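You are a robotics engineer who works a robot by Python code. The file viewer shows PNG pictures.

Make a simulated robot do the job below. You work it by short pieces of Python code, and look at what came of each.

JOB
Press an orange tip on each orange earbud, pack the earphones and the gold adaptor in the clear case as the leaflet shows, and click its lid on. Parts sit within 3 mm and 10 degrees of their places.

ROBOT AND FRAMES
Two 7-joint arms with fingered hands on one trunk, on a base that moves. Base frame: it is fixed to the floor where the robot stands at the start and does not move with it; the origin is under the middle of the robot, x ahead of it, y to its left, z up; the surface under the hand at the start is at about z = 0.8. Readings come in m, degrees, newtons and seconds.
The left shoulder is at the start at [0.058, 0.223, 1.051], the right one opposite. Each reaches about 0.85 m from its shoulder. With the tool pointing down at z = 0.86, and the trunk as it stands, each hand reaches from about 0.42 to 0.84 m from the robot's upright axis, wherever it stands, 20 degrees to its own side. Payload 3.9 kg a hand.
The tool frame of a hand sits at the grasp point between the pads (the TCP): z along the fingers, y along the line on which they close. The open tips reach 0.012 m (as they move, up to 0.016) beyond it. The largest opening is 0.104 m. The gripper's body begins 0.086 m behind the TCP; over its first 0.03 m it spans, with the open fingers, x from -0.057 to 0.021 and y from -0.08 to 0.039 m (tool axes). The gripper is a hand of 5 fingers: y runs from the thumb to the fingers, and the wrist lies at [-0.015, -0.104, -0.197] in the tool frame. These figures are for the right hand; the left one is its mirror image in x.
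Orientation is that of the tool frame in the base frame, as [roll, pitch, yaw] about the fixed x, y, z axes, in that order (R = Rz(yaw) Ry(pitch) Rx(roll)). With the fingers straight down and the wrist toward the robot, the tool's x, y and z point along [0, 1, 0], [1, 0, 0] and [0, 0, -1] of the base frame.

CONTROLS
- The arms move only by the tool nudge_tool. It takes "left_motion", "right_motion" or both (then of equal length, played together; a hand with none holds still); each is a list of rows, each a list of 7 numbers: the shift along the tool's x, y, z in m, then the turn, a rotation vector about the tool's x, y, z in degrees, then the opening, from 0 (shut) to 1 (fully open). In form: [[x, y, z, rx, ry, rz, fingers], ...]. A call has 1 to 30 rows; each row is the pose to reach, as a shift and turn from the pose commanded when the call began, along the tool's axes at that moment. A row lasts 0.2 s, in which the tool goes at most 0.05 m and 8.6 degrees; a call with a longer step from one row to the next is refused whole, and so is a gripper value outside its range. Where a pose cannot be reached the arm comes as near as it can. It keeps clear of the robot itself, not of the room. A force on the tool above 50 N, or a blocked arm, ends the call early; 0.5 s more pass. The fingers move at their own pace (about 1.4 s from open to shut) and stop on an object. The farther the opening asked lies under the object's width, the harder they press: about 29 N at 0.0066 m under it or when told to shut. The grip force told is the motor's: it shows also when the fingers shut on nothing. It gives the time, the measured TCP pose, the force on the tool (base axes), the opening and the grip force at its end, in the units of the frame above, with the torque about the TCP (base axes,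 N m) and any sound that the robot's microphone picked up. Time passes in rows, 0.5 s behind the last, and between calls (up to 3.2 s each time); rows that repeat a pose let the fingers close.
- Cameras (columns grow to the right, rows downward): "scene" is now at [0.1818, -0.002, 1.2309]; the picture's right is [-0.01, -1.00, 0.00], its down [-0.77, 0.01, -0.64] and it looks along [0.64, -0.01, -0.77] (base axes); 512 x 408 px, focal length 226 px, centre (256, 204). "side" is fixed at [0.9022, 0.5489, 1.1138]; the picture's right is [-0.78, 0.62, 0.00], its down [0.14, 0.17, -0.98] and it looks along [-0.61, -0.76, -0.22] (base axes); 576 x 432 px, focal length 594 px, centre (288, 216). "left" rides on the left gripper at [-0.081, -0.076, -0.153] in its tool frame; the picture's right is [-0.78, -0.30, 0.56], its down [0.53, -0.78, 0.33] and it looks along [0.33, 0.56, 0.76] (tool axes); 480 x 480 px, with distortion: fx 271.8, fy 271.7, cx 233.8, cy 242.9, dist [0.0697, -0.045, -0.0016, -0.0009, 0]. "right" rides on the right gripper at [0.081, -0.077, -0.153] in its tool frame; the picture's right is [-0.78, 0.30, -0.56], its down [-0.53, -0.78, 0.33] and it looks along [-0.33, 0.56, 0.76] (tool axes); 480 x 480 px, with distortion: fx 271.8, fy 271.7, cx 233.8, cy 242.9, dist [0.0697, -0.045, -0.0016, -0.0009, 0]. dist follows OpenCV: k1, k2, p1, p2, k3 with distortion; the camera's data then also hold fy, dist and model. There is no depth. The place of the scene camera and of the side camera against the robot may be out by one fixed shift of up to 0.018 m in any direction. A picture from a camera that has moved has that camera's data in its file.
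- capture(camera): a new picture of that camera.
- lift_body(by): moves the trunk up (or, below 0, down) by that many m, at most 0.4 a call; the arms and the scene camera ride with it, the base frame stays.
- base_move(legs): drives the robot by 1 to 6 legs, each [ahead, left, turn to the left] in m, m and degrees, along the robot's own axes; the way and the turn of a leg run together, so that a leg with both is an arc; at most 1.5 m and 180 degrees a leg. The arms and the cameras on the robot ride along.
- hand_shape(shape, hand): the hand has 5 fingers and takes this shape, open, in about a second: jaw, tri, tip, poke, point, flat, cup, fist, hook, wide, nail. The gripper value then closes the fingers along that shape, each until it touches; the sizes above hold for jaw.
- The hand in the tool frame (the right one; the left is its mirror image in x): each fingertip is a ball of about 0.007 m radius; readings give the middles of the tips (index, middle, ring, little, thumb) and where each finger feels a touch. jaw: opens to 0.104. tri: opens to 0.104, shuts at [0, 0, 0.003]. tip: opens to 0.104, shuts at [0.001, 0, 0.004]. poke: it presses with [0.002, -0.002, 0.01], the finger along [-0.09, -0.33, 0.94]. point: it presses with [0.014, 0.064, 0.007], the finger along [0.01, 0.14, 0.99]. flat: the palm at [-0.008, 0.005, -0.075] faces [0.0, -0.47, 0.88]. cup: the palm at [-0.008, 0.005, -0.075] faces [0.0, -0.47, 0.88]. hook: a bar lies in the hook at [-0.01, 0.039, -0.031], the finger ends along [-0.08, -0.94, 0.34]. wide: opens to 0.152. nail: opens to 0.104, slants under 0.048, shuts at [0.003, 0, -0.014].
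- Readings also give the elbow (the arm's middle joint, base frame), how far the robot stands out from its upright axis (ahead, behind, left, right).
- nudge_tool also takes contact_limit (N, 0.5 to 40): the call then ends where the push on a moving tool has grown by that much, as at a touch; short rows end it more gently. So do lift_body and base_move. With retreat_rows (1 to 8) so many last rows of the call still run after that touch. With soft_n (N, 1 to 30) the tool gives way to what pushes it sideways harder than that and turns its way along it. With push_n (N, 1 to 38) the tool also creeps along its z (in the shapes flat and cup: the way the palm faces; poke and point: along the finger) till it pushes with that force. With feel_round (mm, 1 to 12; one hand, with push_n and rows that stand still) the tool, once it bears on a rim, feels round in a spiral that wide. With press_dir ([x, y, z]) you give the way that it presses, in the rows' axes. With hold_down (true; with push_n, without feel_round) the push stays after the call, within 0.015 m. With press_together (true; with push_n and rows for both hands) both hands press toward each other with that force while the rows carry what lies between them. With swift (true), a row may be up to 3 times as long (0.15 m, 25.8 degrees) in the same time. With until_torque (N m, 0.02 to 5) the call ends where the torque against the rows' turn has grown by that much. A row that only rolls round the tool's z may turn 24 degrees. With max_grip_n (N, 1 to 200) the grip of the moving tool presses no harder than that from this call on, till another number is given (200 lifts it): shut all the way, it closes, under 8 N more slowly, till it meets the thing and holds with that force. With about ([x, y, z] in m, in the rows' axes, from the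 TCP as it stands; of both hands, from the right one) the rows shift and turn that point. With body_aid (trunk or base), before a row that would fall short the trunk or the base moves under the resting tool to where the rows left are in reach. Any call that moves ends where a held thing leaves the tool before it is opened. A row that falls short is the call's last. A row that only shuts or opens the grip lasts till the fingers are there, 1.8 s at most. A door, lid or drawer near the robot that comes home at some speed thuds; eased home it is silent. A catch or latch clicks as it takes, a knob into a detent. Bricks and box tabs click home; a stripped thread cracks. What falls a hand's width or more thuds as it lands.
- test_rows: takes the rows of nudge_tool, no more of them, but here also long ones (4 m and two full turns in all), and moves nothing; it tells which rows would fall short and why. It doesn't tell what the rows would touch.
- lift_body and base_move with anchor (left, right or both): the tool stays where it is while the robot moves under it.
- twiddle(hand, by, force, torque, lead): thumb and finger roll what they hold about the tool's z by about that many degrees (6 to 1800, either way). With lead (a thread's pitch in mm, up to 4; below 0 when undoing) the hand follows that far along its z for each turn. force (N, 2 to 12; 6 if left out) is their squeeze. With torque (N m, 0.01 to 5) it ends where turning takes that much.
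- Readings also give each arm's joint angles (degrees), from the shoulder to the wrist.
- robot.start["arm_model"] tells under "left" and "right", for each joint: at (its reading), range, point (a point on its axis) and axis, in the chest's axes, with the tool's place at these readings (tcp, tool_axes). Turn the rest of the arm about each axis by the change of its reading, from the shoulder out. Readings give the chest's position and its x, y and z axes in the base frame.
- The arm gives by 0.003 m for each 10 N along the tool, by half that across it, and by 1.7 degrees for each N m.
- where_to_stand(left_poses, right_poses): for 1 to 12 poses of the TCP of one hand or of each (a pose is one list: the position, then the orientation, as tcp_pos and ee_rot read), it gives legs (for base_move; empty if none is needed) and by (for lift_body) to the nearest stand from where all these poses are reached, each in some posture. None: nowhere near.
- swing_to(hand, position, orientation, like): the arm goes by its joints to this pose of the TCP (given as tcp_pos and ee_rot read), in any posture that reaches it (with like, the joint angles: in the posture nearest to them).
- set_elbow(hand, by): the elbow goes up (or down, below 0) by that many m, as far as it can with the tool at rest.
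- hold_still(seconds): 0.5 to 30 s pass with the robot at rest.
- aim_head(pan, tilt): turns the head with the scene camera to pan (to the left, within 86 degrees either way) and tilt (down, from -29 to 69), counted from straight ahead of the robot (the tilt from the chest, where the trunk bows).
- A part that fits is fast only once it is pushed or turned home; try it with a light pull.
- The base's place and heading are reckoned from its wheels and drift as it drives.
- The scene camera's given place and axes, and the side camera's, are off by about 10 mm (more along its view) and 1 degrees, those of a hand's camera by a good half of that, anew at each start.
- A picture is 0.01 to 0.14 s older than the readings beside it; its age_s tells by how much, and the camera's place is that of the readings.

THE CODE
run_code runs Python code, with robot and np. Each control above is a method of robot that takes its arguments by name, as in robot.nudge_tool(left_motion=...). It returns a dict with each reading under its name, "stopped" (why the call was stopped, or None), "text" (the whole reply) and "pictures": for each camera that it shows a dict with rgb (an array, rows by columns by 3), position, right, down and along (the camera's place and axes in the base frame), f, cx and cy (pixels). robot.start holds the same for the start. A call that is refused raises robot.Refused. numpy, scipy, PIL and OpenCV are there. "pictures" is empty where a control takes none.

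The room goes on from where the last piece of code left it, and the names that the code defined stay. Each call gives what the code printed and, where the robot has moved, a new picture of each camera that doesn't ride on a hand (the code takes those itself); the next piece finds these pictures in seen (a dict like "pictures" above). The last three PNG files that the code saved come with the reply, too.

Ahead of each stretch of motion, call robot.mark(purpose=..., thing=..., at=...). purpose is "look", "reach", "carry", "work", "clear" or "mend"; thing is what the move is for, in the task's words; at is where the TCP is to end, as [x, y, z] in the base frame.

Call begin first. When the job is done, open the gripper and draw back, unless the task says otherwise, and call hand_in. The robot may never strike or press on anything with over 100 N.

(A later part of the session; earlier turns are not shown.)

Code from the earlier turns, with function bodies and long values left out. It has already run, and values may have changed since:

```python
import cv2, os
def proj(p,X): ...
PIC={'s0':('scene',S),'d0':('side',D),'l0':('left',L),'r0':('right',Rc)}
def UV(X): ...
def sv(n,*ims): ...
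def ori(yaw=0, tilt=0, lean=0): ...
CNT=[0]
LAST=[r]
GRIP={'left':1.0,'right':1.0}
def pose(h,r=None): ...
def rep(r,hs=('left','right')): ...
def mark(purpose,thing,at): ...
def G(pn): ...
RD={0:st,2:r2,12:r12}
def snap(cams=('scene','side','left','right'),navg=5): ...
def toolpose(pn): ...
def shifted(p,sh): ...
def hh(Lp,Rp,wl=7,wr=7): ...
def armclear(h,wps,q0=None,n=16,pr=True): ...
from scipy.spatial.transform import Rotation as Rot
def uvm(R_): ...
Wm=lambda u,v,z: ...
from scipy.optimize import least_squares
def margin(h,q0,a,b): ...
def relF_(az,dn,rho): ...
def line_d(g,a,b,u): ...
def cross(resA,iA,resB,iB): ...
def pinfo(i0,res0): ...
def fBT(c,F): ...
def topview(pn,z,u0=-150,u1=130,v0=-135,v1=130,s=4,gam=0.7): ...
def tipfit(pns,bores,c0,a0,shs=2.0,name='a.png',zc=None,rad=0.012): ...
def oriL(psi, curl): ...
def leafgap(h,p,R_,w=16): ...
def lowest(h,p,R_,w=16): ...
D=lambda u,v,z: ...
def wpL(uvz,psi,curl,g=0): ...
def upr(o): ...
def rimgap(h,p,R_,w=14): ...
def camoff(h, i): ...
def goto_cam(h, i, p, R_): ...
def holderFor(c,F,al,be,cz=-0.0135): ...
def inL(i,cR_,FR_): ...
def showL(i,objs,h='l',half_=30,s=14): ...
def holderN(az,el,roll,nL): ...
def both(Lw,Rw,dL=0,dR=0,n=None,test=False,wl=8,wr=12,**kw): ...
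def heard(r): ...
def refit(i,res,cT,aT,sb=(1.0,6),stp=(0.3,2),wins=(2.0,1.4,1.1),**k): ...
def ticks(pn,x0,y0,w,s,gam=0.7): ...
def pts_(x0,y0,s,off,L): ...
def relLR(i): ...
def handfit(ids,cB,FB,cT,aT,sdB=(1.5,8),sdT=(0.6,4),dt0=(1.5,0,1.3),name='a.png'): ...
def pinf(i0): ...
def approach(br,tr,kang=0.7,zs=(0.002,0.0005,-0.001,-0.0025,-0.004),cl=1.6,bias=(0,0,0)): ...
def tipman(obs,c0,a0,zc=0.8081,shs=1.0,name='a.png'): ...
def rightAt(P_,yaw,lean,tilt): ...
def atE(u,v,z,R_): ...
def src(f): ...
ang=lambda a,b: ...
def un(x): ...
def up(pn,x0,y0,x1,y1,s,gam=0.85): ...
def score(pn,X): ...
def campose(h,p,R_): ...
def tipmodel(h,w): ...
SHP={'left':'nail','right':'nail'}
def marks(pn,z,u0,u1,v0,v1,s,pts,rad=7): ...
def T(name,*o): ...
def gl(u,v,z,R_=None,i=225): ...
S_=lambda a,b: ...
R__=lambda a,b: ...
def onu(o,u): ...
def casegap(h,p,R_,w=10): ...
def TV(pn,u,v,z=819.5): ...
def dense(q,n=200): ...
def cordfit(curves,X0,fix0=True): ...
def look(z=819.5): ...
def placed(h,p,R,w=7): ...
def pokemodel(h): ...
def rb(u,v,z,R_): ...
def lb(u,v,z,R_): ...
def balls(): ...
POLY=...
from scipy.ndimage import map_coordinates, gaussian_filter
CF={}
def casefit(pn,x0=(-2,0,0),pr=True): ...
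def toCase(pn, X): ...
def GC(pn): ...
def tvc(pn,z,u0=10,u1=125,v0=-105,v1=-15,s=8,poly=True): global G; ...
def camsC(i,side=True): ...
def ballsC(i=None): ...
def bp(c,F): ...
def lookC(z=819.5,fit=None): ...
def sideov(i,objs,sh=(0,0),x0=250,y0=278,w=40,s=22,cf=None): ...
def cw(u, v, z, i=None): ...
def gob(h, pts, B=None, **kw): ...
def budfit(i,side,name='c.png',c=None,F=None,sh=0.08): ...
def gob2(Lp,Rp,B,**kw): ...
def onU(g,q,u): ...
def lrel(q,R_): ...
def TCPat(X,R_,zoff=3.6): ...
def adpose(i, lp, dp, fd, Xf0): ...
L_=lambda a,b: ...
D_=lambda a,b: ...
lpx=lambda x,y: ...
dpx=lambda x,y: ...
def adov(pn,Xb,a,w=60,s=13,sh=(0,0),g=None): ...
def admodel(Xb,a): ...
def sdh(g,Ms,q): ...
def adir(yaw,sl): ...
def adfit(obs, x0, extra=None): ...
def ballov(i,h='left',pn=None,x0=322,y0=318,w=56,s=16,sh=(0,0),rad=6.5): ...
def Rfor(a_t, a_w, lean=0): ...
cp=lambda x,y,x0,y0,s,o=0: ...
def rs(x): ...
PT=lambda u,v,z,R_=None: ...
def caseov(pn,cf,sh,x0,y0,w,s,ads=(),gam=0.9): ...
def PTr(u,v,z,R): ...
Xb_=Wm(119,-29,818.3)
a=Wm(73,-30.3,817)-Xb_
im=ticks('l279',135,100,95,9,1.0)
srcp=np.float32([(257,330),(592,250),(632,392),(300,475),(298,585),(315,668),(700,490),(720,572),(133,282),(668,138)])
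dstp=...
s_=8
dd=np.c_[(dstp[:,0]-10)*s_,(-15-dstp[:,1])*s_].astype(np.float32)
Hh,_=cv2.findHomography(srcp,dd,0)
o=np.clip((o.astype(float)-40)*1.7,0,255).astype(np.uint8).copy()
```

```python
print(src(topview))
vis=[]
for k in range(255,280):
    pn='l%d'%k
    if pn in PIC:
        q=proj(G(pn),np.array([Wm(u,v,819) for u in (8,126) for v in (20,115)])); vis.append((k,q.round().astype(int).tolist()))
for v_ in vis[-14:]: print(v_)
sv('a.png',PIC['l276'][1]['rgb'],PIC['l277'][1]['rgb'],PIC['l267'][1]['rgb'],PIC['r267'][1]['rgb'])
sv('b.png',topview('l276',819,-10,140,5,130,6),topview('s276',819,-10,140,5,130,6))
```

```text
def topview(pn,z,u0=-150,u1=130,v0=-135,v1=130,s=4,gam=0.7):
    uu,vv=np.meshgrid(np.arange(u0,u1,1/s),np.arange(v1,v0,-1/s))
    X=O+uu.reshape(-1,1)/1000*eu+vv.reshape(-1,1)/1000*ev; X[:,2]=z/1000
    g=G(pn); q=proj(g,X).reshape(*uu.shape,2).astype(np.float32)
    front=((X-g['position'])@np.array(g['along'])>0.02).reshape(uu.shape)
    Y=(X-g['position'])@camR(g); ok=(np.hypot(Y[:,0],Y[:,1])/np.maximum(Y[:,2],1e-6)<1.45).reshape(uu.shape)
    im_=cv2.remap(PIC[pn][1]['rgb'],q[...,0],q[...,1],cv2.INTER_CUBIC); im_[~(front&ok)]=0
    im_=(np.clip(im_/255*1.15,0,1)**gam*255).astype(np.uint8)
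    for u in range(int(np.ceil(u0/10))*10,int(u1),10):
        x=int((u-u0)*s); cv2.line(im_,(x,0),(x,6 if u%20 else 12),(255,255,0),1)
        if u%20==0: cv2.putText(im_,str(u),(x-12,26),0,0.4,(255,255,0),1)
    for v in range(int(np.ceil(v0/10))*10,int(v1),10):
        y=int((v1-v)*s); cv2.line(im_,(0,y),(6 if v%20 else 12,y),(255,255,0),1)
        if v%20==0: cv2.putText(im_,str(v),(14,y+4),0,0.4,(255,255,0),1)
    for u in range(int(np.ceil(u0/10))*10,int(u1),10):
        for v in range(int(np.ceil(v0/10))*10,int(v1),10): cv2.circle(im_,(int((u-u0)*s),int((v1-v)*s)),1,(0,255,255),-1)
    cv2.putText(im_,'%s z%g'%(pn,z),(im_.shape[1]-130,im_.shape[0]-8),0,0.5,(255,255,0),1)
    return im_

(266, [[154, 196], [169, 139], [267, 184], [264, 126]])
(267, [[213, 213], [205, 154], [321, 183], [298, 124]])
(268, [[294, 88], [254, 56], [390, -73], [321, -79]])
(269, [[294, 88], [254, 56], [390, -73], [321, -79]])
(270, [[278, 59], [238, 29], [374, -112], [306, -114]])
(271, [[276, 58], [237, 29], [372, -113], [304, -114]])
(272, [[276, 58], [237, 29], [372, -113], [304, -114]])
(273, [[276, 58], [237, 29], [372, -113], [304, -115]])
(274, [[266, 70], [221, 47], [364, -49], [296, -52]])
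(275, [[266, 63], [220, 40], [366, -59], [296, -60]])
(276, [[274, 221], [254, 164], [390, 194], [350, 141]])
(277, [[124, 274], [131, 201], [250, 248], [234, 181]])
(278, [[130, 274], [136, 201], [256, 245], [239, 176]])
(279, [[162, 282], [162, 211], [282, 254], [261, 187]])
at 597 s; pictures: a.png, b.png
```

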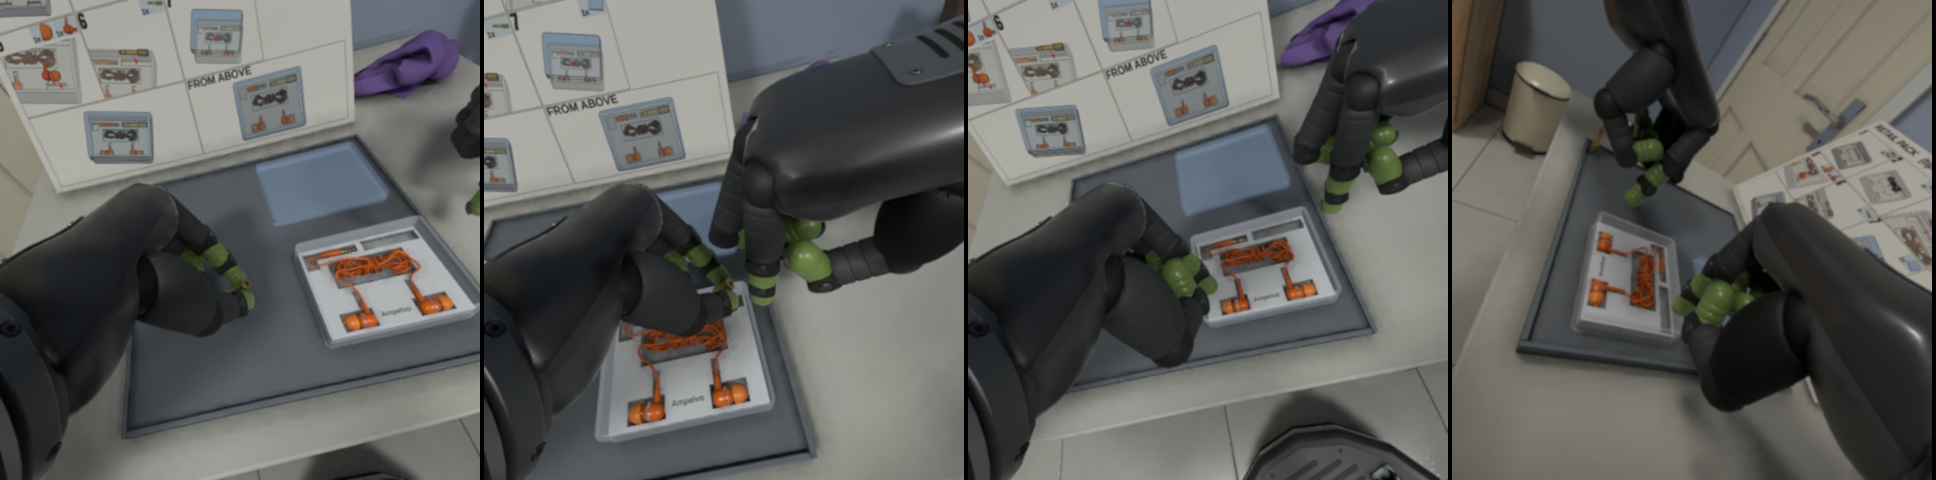

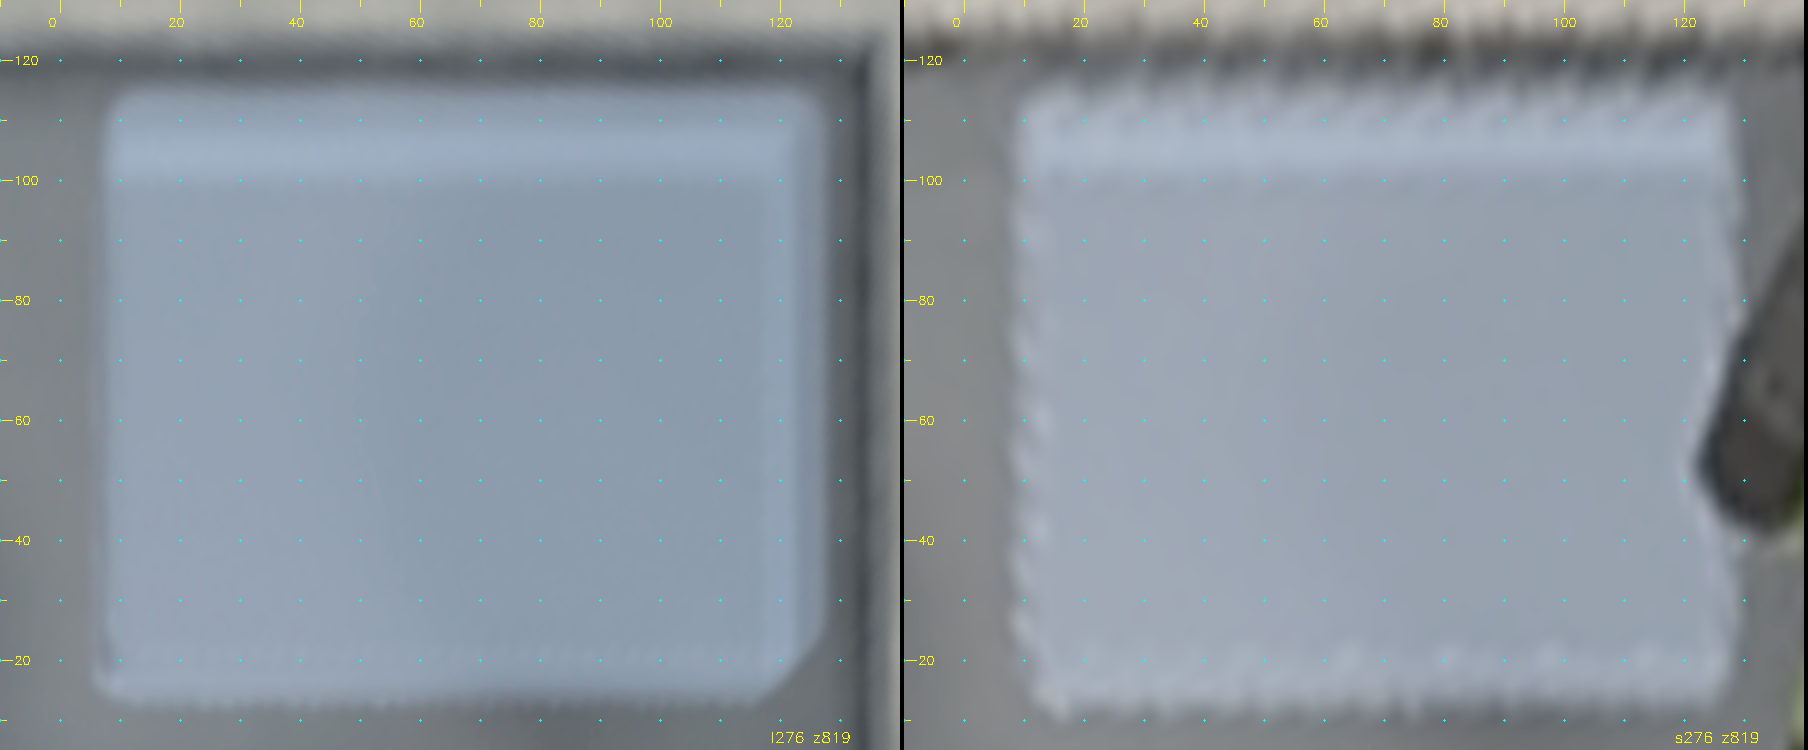

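```python
def rrect(w,d,r,n=8):
    o=[]
    for sx,sy,a0 in ((1,1,0),(-1,1,90),(-1,-1,180),(1,-1,270)):
        t=np.radians(a0+np.linspace(0,90,n)); o.append(np.c_[sx*(w/2-r)+r*np.cos(t),sy*(d/2-r)+r*np.sin(t)])
    return np.vstack(o)
def prism(uc,vc,yaw,w,d,r,z0,z1):
    Q=rrect(w,d,r); c,s=np.cos(np.radians(yaw)),np.sin(np.radians(yaw)); Q=Q@np.array([[c,s],[-s,c]])+[uc,vc]
    # densify
    Qd=np.vstack([np.linspace(a,b,max(1,int(np.linalg.norm(b-a)/6)),endpoint=False) for a,b in zip(Q,np.roll(Q,-1,0))])
    return [np.array([Wm(u,v,z) for u,v in Qd]) for z in (z0,z1)]
def silpts(pn,g,M,feat,rng=3.0,step=2.0,sig=0.6):
    H=cv2.convexHull(proj(g,np.vstack(M)).astype(np.float32))[:,0]; c=H.mean(0); F=gaussian_filter(feat(PIC[pn][1]['rgb'].astype(float)),sig)
    Hc=np.vstack([H,H[:1]]); s=np.r_[0,np.cumsum(np.linalg.norm(np.diff(Hc,axis=0),axis=1))]; t=np.arange(0,s[-1],step)
    ip=lambda t:np.c_[np.interp(t%s[-1],s,Hc[:,0]),np.interp(t%s[-1],s,Hc[:,1])]
    Pp=ip(t); T_=ip(t+1)-ip(t-1); N=np.c_[T_[:,1],-T_[:,0]]; N/=np.linalg.norm(N,axis=1)[:,None]; N*=np.sign(((Pp-c)*N).sum(1))[:,None]
    ks=np.arange(-rng,rng+.01,0.1); out=[];gs=[]
    for p_,n_ in zip(Pp,N):
        q=p_+ks[:,None]*n_; v=map_coordinates(F,[q[:,1],q[:,0]],order=3,mode='nearest',prefilter=False); gr=-np.gradient(v)*10; j=np.argmax(gr)
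        if 1<j<len(ks)-2: out.append(q[j]); gs.append(gr[j])
    out=np.array(out); gs=np.array(gs); return out[gs>0.5*np.median(gs)]
def sdp(g,M,q):
    H=cv2.convexHull(proj(g,np.vstack(M)).astype(np.float32)); return np.array([-cv2.pointPolygonTest(H,(float(x),float(y)),True) for x,y in q])
blue=lambda I:I[...,2]-0.5*I[...,0]
pns=['l276','l267','l266','d276','s276']; print([k in CF for k in pns])
def gfor(pn):
    if pn[0]=='l': return GC(pn)
    CF[pn]=np.array([3,-1.5,0.]); return shifted(GC(pn),(-1.0,0.2) if pn[0]=='d' else (-0.2,-0.1))
xl=np.array([66,71,0,119,93,6,819.])
for it in range(3):
    M=prism(*xl[:6],808.1,xl[6]); obs=[(gfor(pn),silpts(pn,gfor(pn),M,blue,rng=3.0 if it==0 else 2.0)) for pn in pns]
    def rs(x): M=prism(*x[:6],808.1,x[6]); return np.concatenate([sdp(g,M,q) for g,q in obs])
    z=least_squares(rs,xl,loss='soft_l1',f_scale=0.4,jac=lambda x:np.array([(rs(x+0.1*e)-rs(x-0.1*e))/0.2 for e in np.eye(len(x))]).T); xl=z.x; print(xl.round(2),np.median(np.abs(z.fun)).round(2),[len(q) for g,q in obs])
def prismov(pn,g,Ms,w=150,s=6,q=None,gam=0.8):
    u=proj(g,np.vstack(Ms[0])).mean(0); H_,W_=PIC[pn][1]['rgb'].shape[:2]; x0=int(np.clip(u[0]-w/2,0,W_-w)); y0=int(np.clip(u[1]-w/2,0,H_-w))
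    im=ticks(pn,x0,y0,w,s,gam).copy(); f=lambda Q:np.round((Q-[x0,y0]+0.5)*s).astype(np.int32)
    for M,col in zip(Ms,[(0,255,255),(255,255,0)]):
        for ring in M: cv2.polylines(im,[f(proj(g,ring))],True,col,1)
    if q is not None:
        for k in f(q): cv2.circle(im,tuple(k),2,(255,0,0),-1)
    return im
M=prism(*xl[:6],808.1,xl[6]); sv('a.png',prismov('l276',obs[0][0],[M],150,6,obs[0][1]),prismov('d276',obs[3][0],[M],90,10,obs[3][1]))
```

```text
[True, True, True, False, False]
[ 65.34  70.64   0.4  119.22  92.42   4.99 819.41] 0.18 [174, 167, 68, 87, 77]
[ 65.36  70.62   0.4  119.25  92.42   5.17 819.43] 0.19 [173, 168, 67, 101, 75]
[ 65.36  70.62   0.39 119.23  92.42   5.08 819.43] 0.2 [173, 167, 67, 101, 75]
at 597 s; pictures: a.png
```

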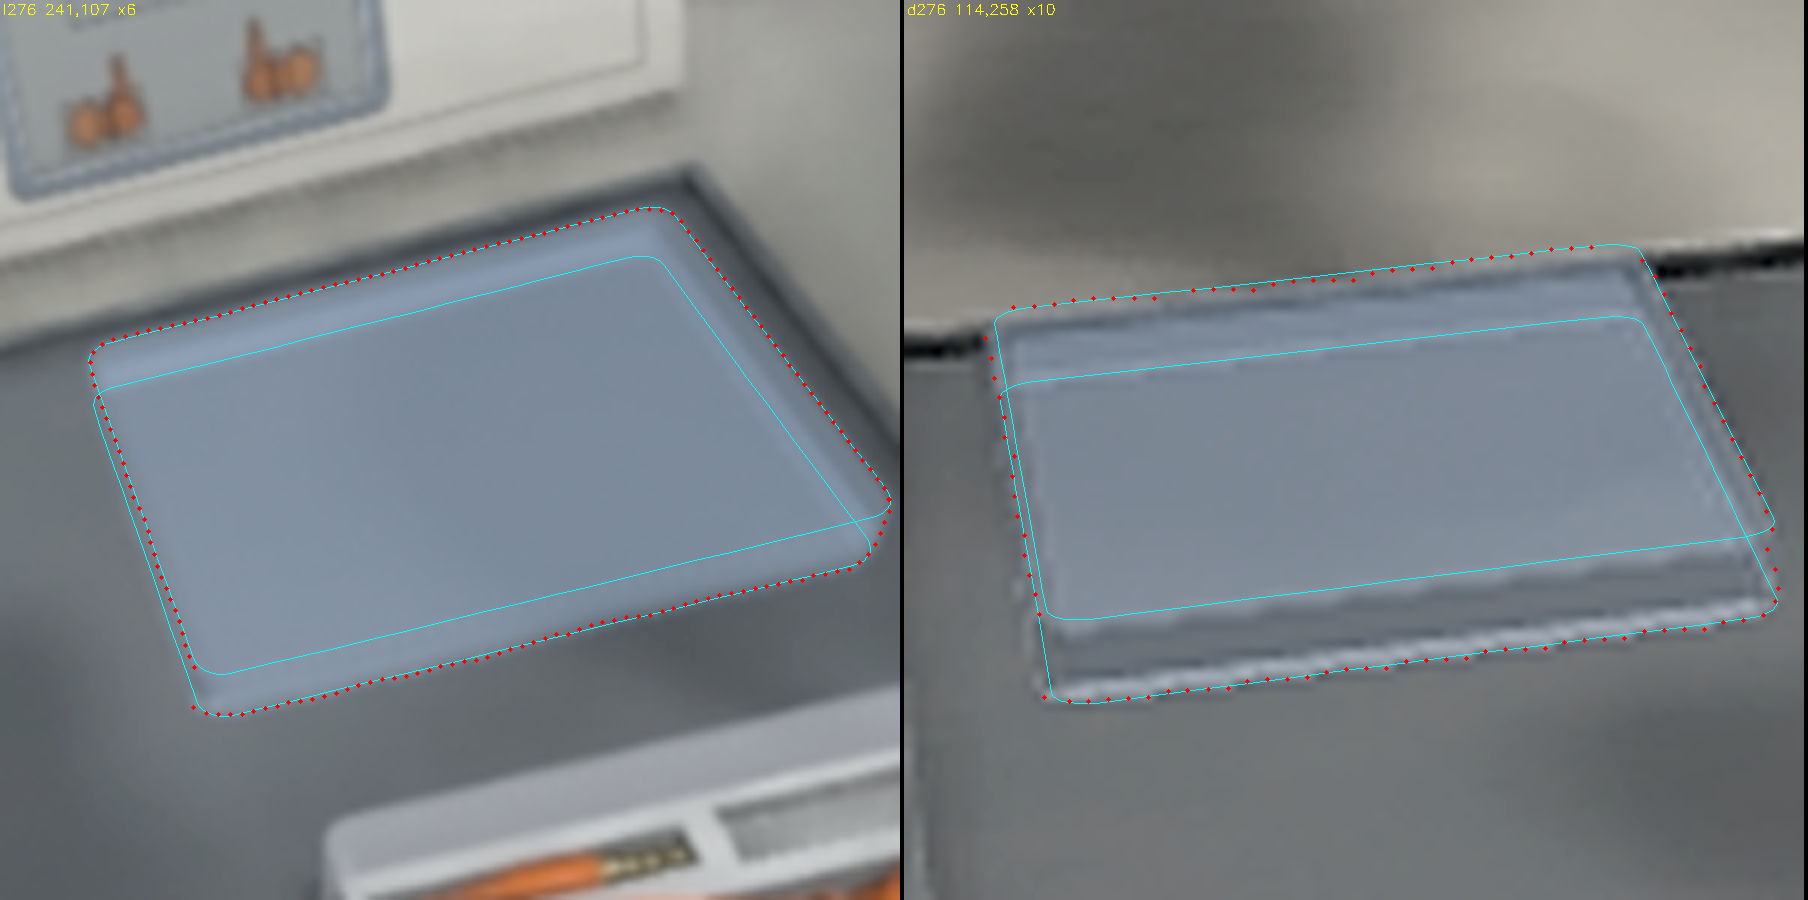

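```python
lum=lambda I:I.mean(2)
pns=['l276','l279','r279','r276','r267','d279','s276','s279']
def gfor(pn):
    if pn[0] in 'lr': return GC(pn)
    CF[pn]=np.array([3,-1.5,0.]); return shifted(GC(pn),(-1.0,0.2) if pn[0]=='d' else (-0.2,-0.1))
xk=np.array([68.9,-60.6,0,113,87,4,831.3])
for it in range(3):
    M=prism(*xk[:6],808.1,xk[6]); obs=[(gfor(pn),silpts(pn,gfor(pn),M,lum,rng=3.0 if it==0 else 2.0)) for pn in pns]
    def rs(x): M=prism(*x[:6],808.1,x[6]); return np.concatenate([sdp(g,M,q) for g,q in obs])
    z=least_squares(rs,xk,loss='soft_l1',f_scale=0.4,jac=lambda x:np.array([(rs(x+0.1*e)-rs(x-0.1*e))/0.2 for e in np.eye(len(x))]).T); xk=z.x; print(xk.round(2),np.median(np.abs(z.fun)).round(2),[len(q) for g,q in obs])
M=prism(*xk[:6],808.1,xk[6]); sv('a.png',prismov('l279',obs[1][0],[M],190,5,obs[1][1]),prismov('d279',obs[5][0],[M],90,10,obs[5][1]))
sv('b.png',prismov('l276',obs[0][0],[M],190,5,obs[0][1]),prismov('r279',obs[2][0],[M],150,6,obs[2][1]))
```

```text
[ 69.29 -61.55   0.07 110.23  84.78   4.34 833.23] 0.4 [205, 230, 140, 149, 146, 75, 86, 91]
[ 69.45 -61.63   0.1  110.31  84.65   4.79 833.42] 0.33 [199, 227, 135, 151, 147, 73, 78, 78]
[ 69.5  -61.64   0.1  110.37  84.62   4.87 833.45] 0.38 [197, 227, 135, 150, 147, 74, 78, 78]
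at 597 s; pictures: a.png, b.png
```

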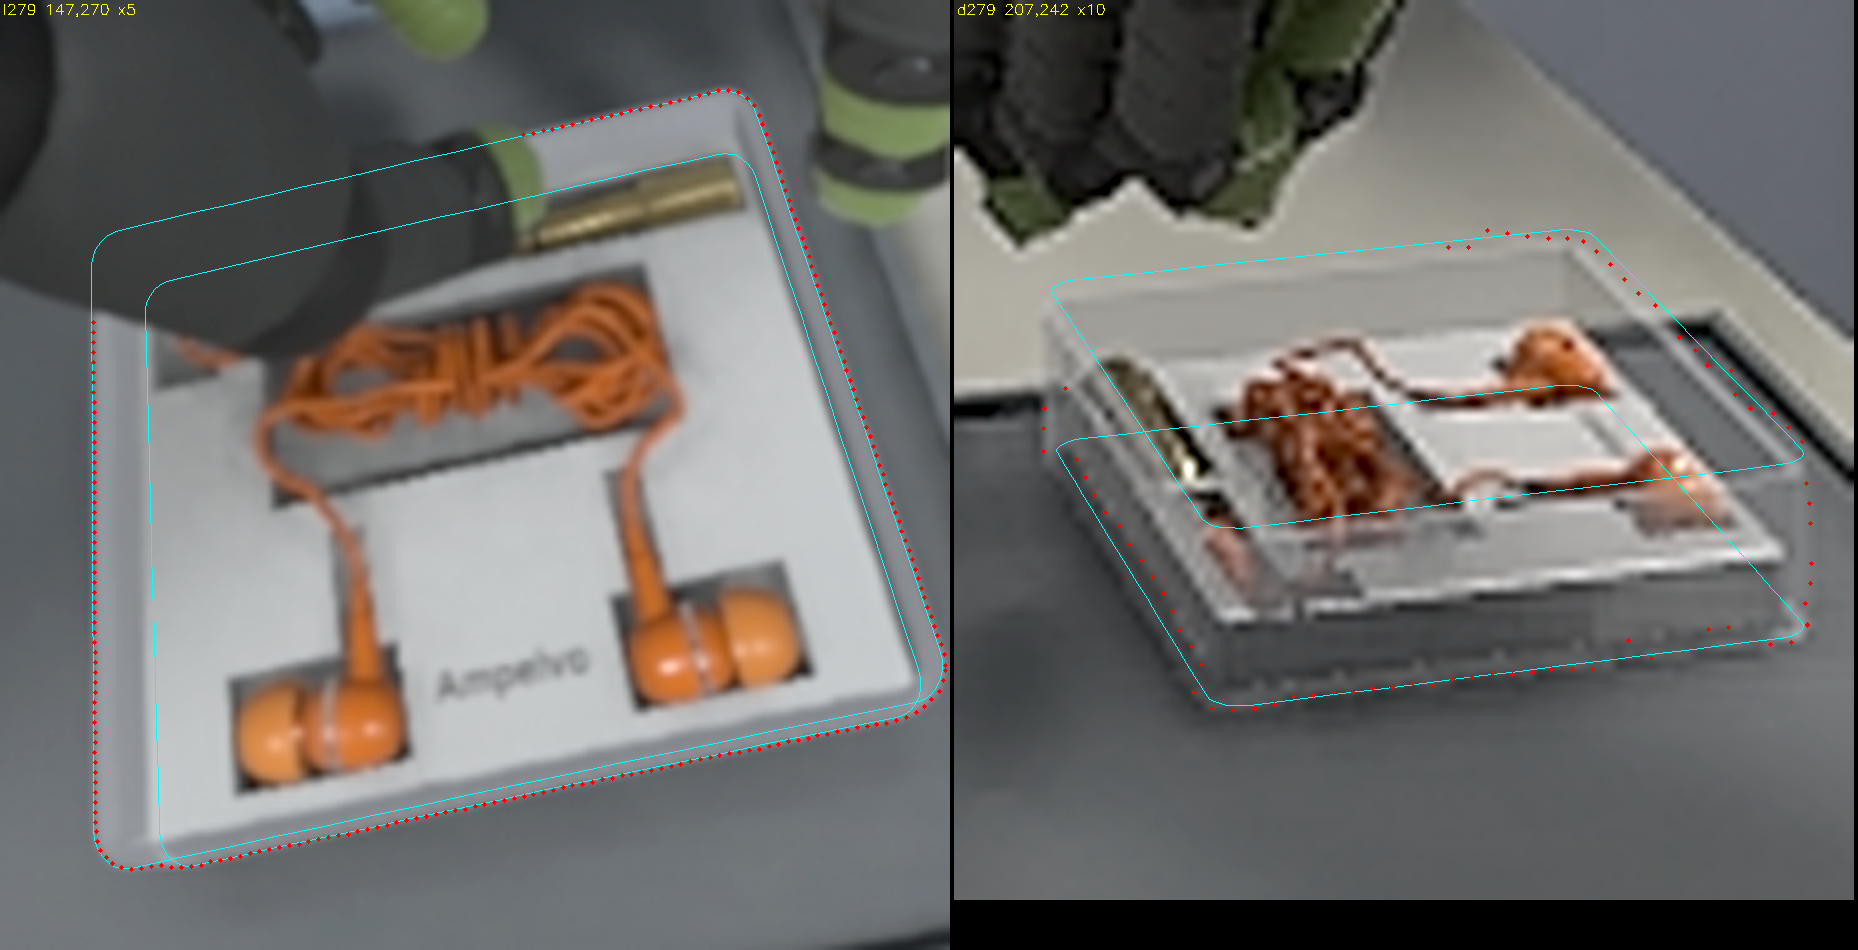

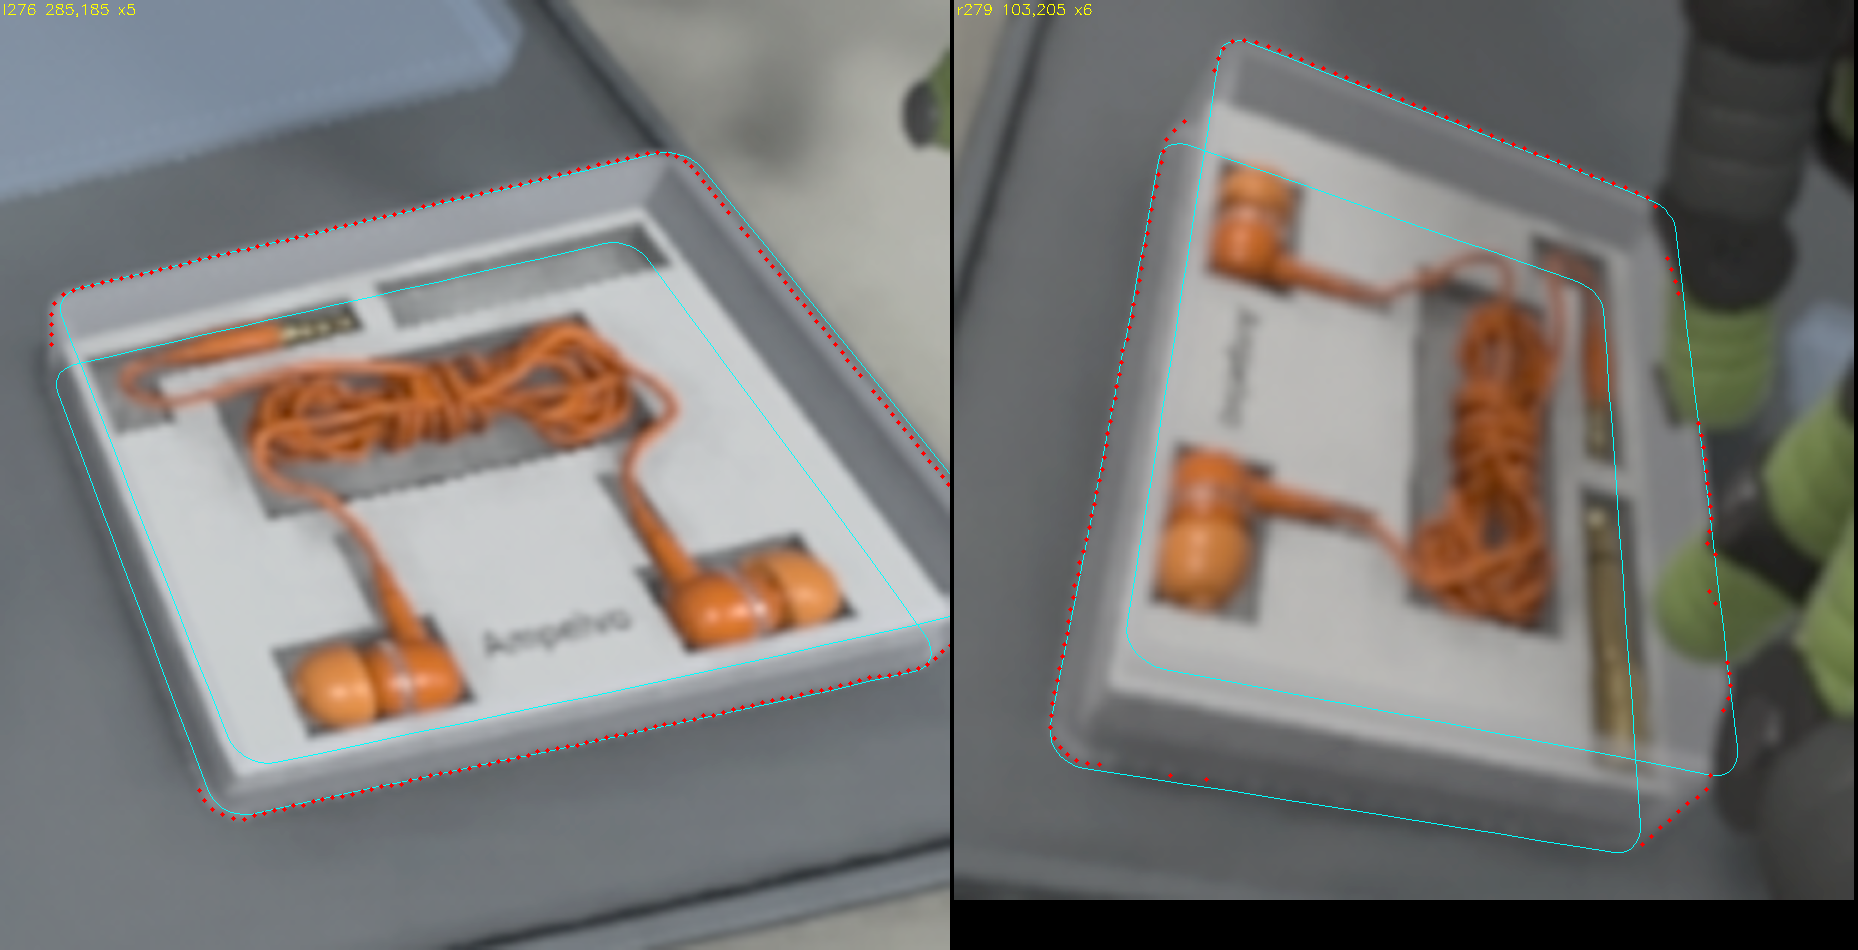

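```python
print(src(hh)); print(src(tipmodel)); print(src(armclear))
q0=np.array(LAST[0]['left_joint angles']); qR=np.array(LAST[0]['right_joint angles'])
print('rcam',UV(G('r279')['position'])*1000)
RLid=ori(0,0,0)
Pg=Wm(67.5,67.5,820); Pp=Wm(71,-63,838)
for nm,Pq in (('grasp',Pg),('place',Pp)):
    print(nm,margin('left',q0,pose('left'),(Pq,RLid)))
pR,RR_=pose('right')
for d in ((50,0,0),(70,-10,0),(90,-10,0),(90,-30,0),(70,-10,-15)):
    Rp=(pR+D(*d),RR_)
    print(d,[hh((Pq+D(0,0,dz),RLid),Rp,100,12)[0] for Pq,dz in ((Pg,0),(Pg,35),((Pg+Pp)/2,25),(Pp,15),(Pp,0))],margin('right',qR,pose('right'),Rp)[:3])
```

```text
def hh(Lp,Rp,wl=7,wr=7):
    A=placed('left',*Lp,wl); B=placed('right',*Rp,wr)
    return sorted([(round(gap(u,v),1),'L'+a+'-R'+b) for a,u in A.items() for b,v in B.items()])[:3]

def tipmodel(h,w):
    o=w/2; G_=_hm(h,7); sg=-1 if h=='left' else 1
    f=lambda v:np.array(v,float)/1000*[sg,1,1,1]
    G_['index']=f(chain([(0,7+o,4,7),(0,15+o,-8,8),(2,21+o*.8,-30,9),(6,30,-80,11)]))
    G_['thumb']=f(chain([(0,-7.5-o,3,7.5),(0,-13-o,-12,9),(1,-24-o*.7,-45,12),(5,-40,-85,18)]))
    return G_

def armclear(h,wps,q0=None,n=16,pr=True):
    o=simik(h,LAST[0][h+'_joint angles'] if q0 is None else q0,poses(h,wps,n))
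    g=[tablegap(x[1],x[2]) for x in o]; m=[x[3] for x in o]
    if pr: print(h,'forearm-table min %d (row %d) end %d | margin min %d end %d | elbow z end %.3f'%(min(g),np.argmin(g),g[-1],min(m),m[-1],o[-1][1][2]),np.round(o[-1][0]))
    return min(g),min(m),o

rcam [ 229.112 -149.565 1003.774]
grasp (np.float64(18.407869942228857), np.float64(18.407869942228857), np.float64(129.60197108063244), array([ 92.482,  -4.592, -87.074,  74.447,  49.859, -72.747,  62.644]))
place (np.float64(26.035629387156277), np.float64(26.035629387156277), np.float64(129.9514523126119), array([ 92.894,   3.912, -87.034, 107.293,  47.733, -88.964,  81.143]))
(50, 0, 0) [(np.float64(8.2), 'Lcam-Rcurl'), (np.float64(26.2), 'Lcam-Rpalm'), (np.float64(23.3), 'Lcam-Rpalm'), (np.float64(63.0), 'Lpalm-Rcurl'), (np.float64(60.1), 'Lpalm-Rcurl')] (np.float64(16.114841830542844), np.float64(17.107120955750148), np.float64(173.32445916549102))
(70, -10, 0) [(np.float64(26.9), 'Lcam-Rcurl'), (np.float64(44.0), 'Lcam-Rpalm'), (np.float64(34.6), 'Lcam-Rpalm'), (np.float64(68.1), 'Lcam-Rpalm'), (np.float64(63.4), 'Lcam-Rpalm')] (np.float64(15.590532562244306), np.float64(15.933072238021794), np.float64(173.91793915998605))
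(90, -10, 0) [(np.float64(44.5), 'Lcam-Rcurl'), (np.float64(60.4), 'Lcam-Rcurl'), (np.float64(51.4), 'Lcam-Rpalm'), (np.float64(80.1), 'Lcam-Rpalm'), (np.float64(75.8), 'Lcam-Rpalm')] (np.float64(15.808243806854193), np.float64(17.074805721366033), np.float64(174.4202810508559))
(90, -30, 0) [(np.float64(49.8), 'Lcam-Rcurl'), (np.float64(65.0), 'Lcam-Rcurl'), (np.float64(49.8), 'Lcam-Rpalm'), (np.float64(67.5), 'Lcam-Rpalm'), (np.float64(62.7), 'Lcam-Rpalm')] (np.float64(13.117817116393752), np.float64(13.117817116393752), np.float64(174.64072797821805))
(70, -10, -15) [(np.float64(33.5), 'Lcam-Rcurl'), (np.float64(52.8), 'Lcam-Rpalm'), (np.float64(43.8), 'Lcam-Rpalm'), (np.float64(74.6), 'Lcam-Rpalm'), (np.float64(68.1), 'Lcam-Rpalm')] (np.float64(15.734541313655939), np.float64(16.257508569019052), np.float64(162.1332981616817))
at 597 s; pictures: none, as the robot has not moved
```

```python
RLid=ori(0.3,0,0); pR,RR_=pose('right'); p,R_=pose('left')
Lw=[(Wm(72,25,864),Rot.from_matrix(R_).as_matrix()@Rot.from_rotvec(0.6*Rot.from_matrix(R_.T@RLid).as_rotvec()).as_matrix(),0.55),(Wm(67.5,67.5,846),RLid,0.97)]
Rw=[(pR+D(82,-10,-8),RR_,1.0)]
both(Lw,Rw,dL=1,test=True,wl=80)
```

```text
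7 hands [41, 52, 58, 55, 53, 53, 52] Lthumb-Rindex
env [23, 22, 21, 46, 41, 33, 27]
every row is in reach
at 597 s; pictures: scene, side
```

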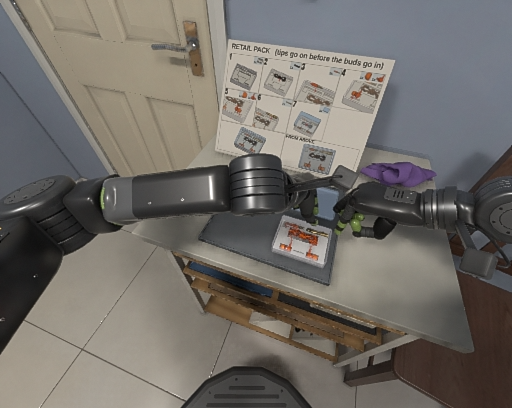

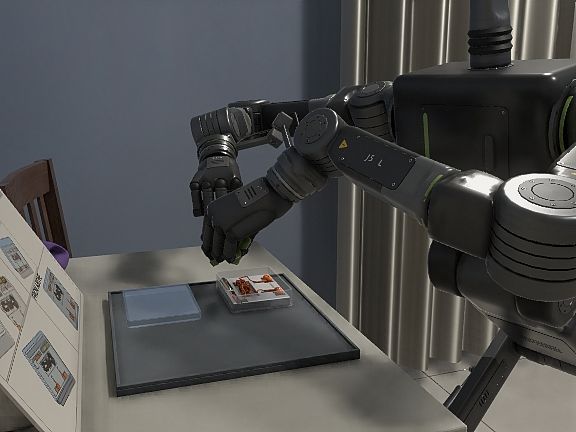

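```python
mark('reach','lid',Lw[-1][0])
r=both(Lw,Rw,dL=1,n=8)
r=robot.hand_shape(shape='tri',hand='left'); LAST[0]=r; SHP['left']='tri'; GRIP['left']=1.0; rep(r,['left']); print(r['left_fingertips'])
snap(navg=8); i=CNT[0]
sv('a.png',PIC['l%d'%i][1]['rgb'],PIC['r%d'%i][1]['rgb']); sv('b.png',ticks('d%d'%i,105,215,130,7,0.8),ticks('l%d'%i,130,130,300,3,0.8))
```

```text
stopped: None | clock 599.2 | {"left joints allow a turn about the tool's z of": [90.0, -50.0], "right joints allow a turn about the tool's z of": [10.0, -180.0], 'stops so far': 1}
left uvz [ 65.654  67.569 846.1  ] rot [179.8, -0.2, 69.7] F [0.5, 0.1, -0.9] T [0.0, -0.01, 0.01] w 0.0875 gf 0.0 idx [-0.0002, 0.0527, 0.0047] th [0.0003, -0.0523, 0.003] q [94.7, -3.7, -85.0, 76.2, 51.5, -75.2, 62.4]
right uvz [216.552 -61.312 870.4  ] rot [160.4, -4.9, 146.2] F [-0.1, 1.0, 0.4] T [0.0, 0.02, 0.02] w 0.0 gf 0.0 idx [0.0029, -0.0002, 0.0033] th [0.0054, -0.0027, -0.042] q [65.9, 96.7, -65.2, 127.9, 129.3, -34.7, -46.3]
stopped: None | clock 600.1 | {'stops so far': 1}
left uvz [ 66.006  67.488 846.   ] rot [179.7, -0.2, 69.7] F [0.7, 0.4, -0.5] T [0.0, 0.01, 0.01] w 0.0948 gf 0.1 idx [-0.0094, 0.0574, 0.0029] th [0.0002, -0.0584, 0.0029] q [94.7, -3.7, -85.0, 76.2, 51.4, -75.2, 62.5]
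[[-0.0094, 0.0574, 0.0029], [0.0084, 0.0542, 0.004], [0.0252, -0.0079, -0.0563], [0.0368, -0.0083, -0.0619], [0.0002, -0.0584, 0.0029]]
snap 280
at 601 s; pictures: scene, side, a.png, b.png
```

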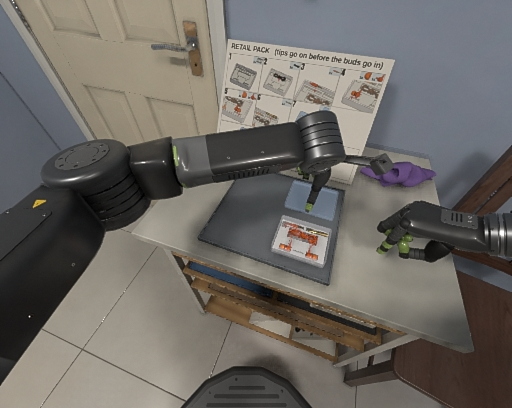

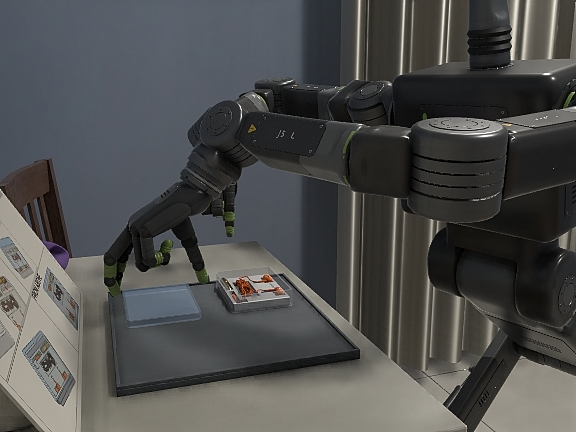

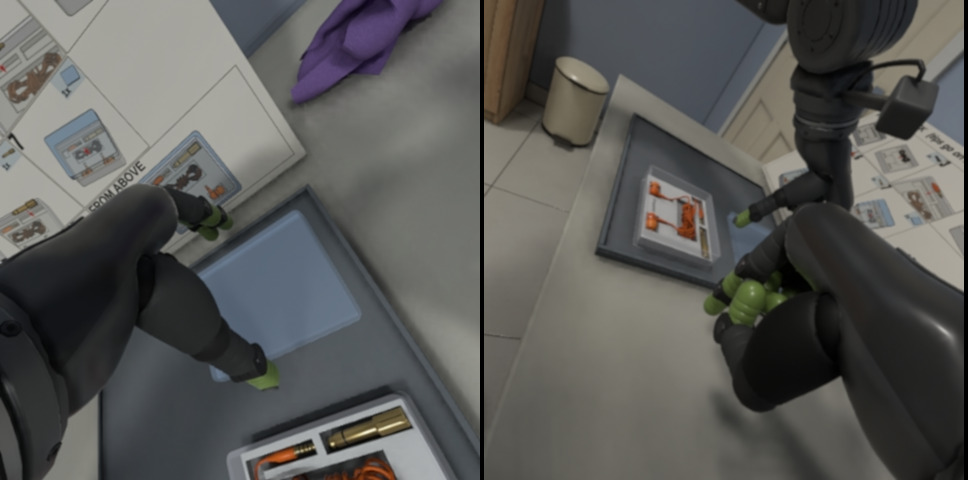

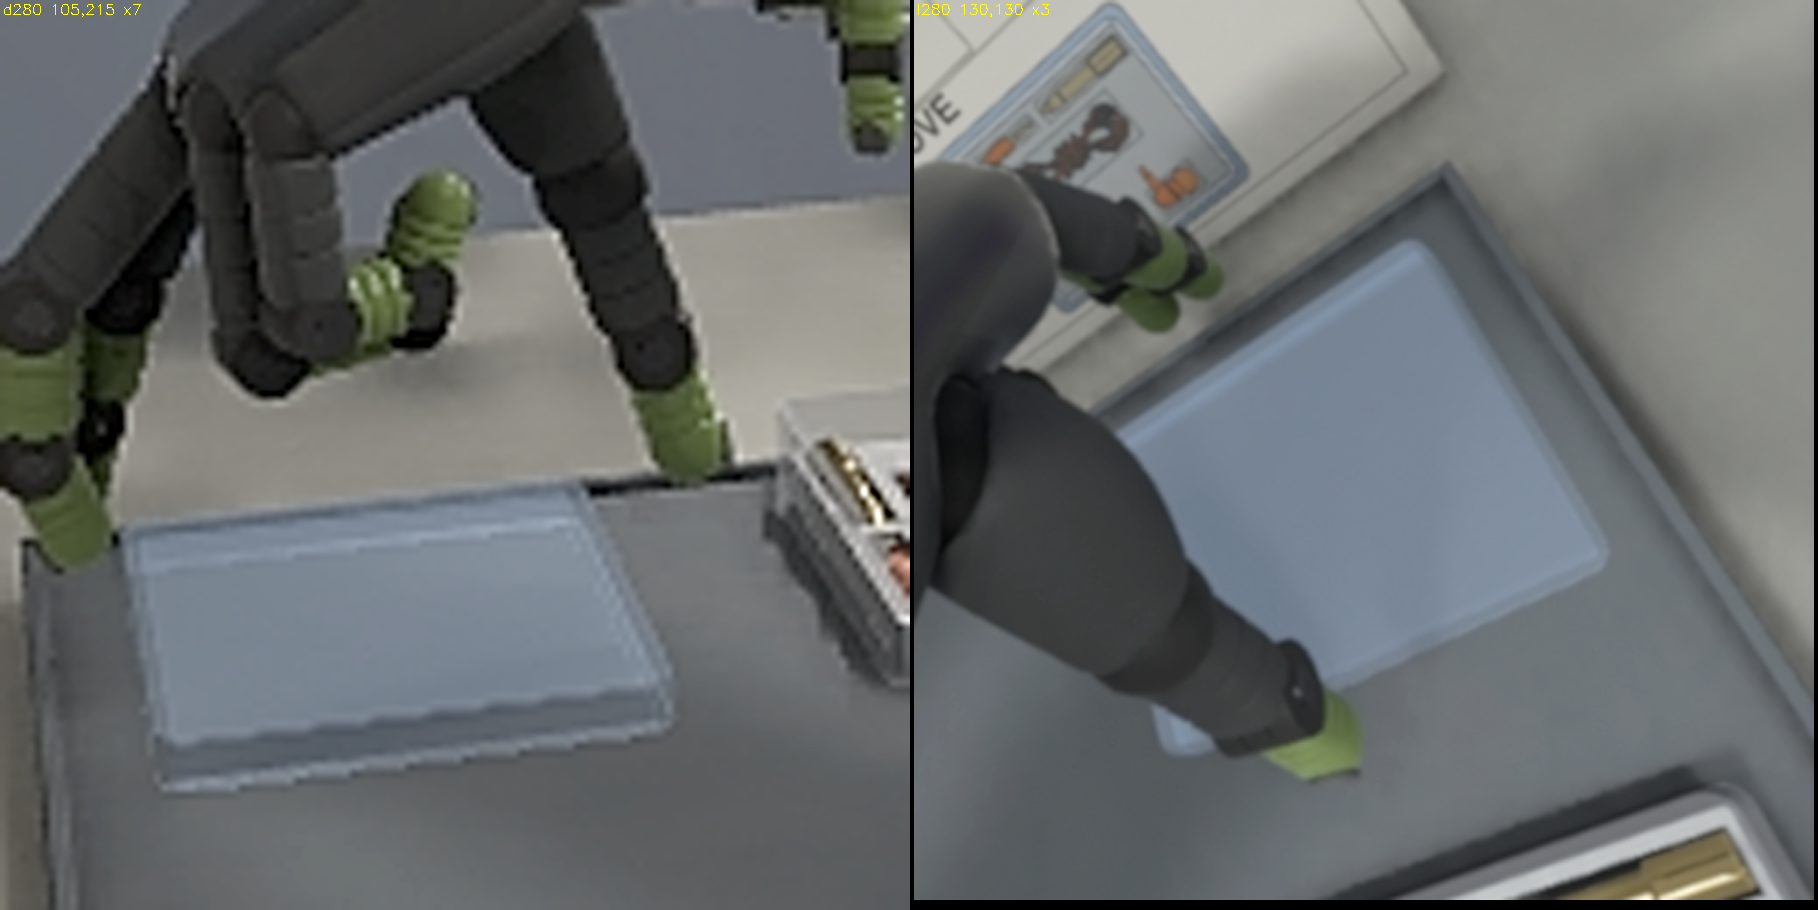

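```python
def lidfit(obs_pns,x0,dims,z0,feat=blue,free=(0,1,2),rng=(4.0,2.0,2.0)):
    x=np.array(x0,float)
    for rg in rng:
        M=prism(*x[:3],*dims[:3],z0,z0+dims[3]); obs=[(g,silpts(pn,g,M,feat,rng=rg)) for pn,g in obs_pns]
        def rs(y): M=prism(*y[:3],*dims[:3],z0,z0+dims[3]); return np.concatenate([sdp(g,M,q) for g,q in obs])
        z=least_squares(rs,x,loss='cauchy',f_scale=0.4,jac=lambda x:np.array([(rs(x+0.1*e)-rs(x-0.1*e))/0.2 for e in np.eye(len(x))]).T); x=z.x
    print(x.round(2),np.median(np.abs(z.fun)).round(2)); return x,obs
LD=(119.2,92.4,5.1,11.3)
x1,ob=lidfit([('l280',G('l280'))],[67.5,68.5,0.4],LD,808.1)
pc,Rc=toolpose('l280'); print(UV(pc)*1000,uvm(Rc).round(4)); ft=np.array(RD[280]['left_fingertips'])
print([(UV(pc+Rc@f_)*1000).round(1) for f_ in ft[[0,1,4]]])
sv('a.png',prismov('l280',ob[0][0],[prism(*x1,*LD[:3],808.1,819.4)],220,4,ob[0][1]),topview('l280',811.5,30,150,80,150,8))
r=robot.test_rows(left_motion=[[0,0,0,0,0,0,1.0]]); print(r['text'][:300])
```

```text
[68.79 68.21 -0.08] 0.3
[ 66.576  67.87  846.732] [[-1.   -0.01  0.  ]
 [-0.01  1.    0.01]
 [-0.    0.01 -1.  ]]
[array([ 75.4, 125.4, 844.2]), array([ 57.7, 122. , 843. ]), array([ 66.9,   9.5, 843.5])]
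every row is in reach
left fingertips at the last pose, as now bent (base frame): [[0.603, -0.194, 0.844], [0.609, -0.178, 0.843], [0.553, -0.138, 0.903], [0.556, -0.127, 0.909], [0.496, -0.144, 0.845]]
at 603 s; pictures: scene, side, a.png
```

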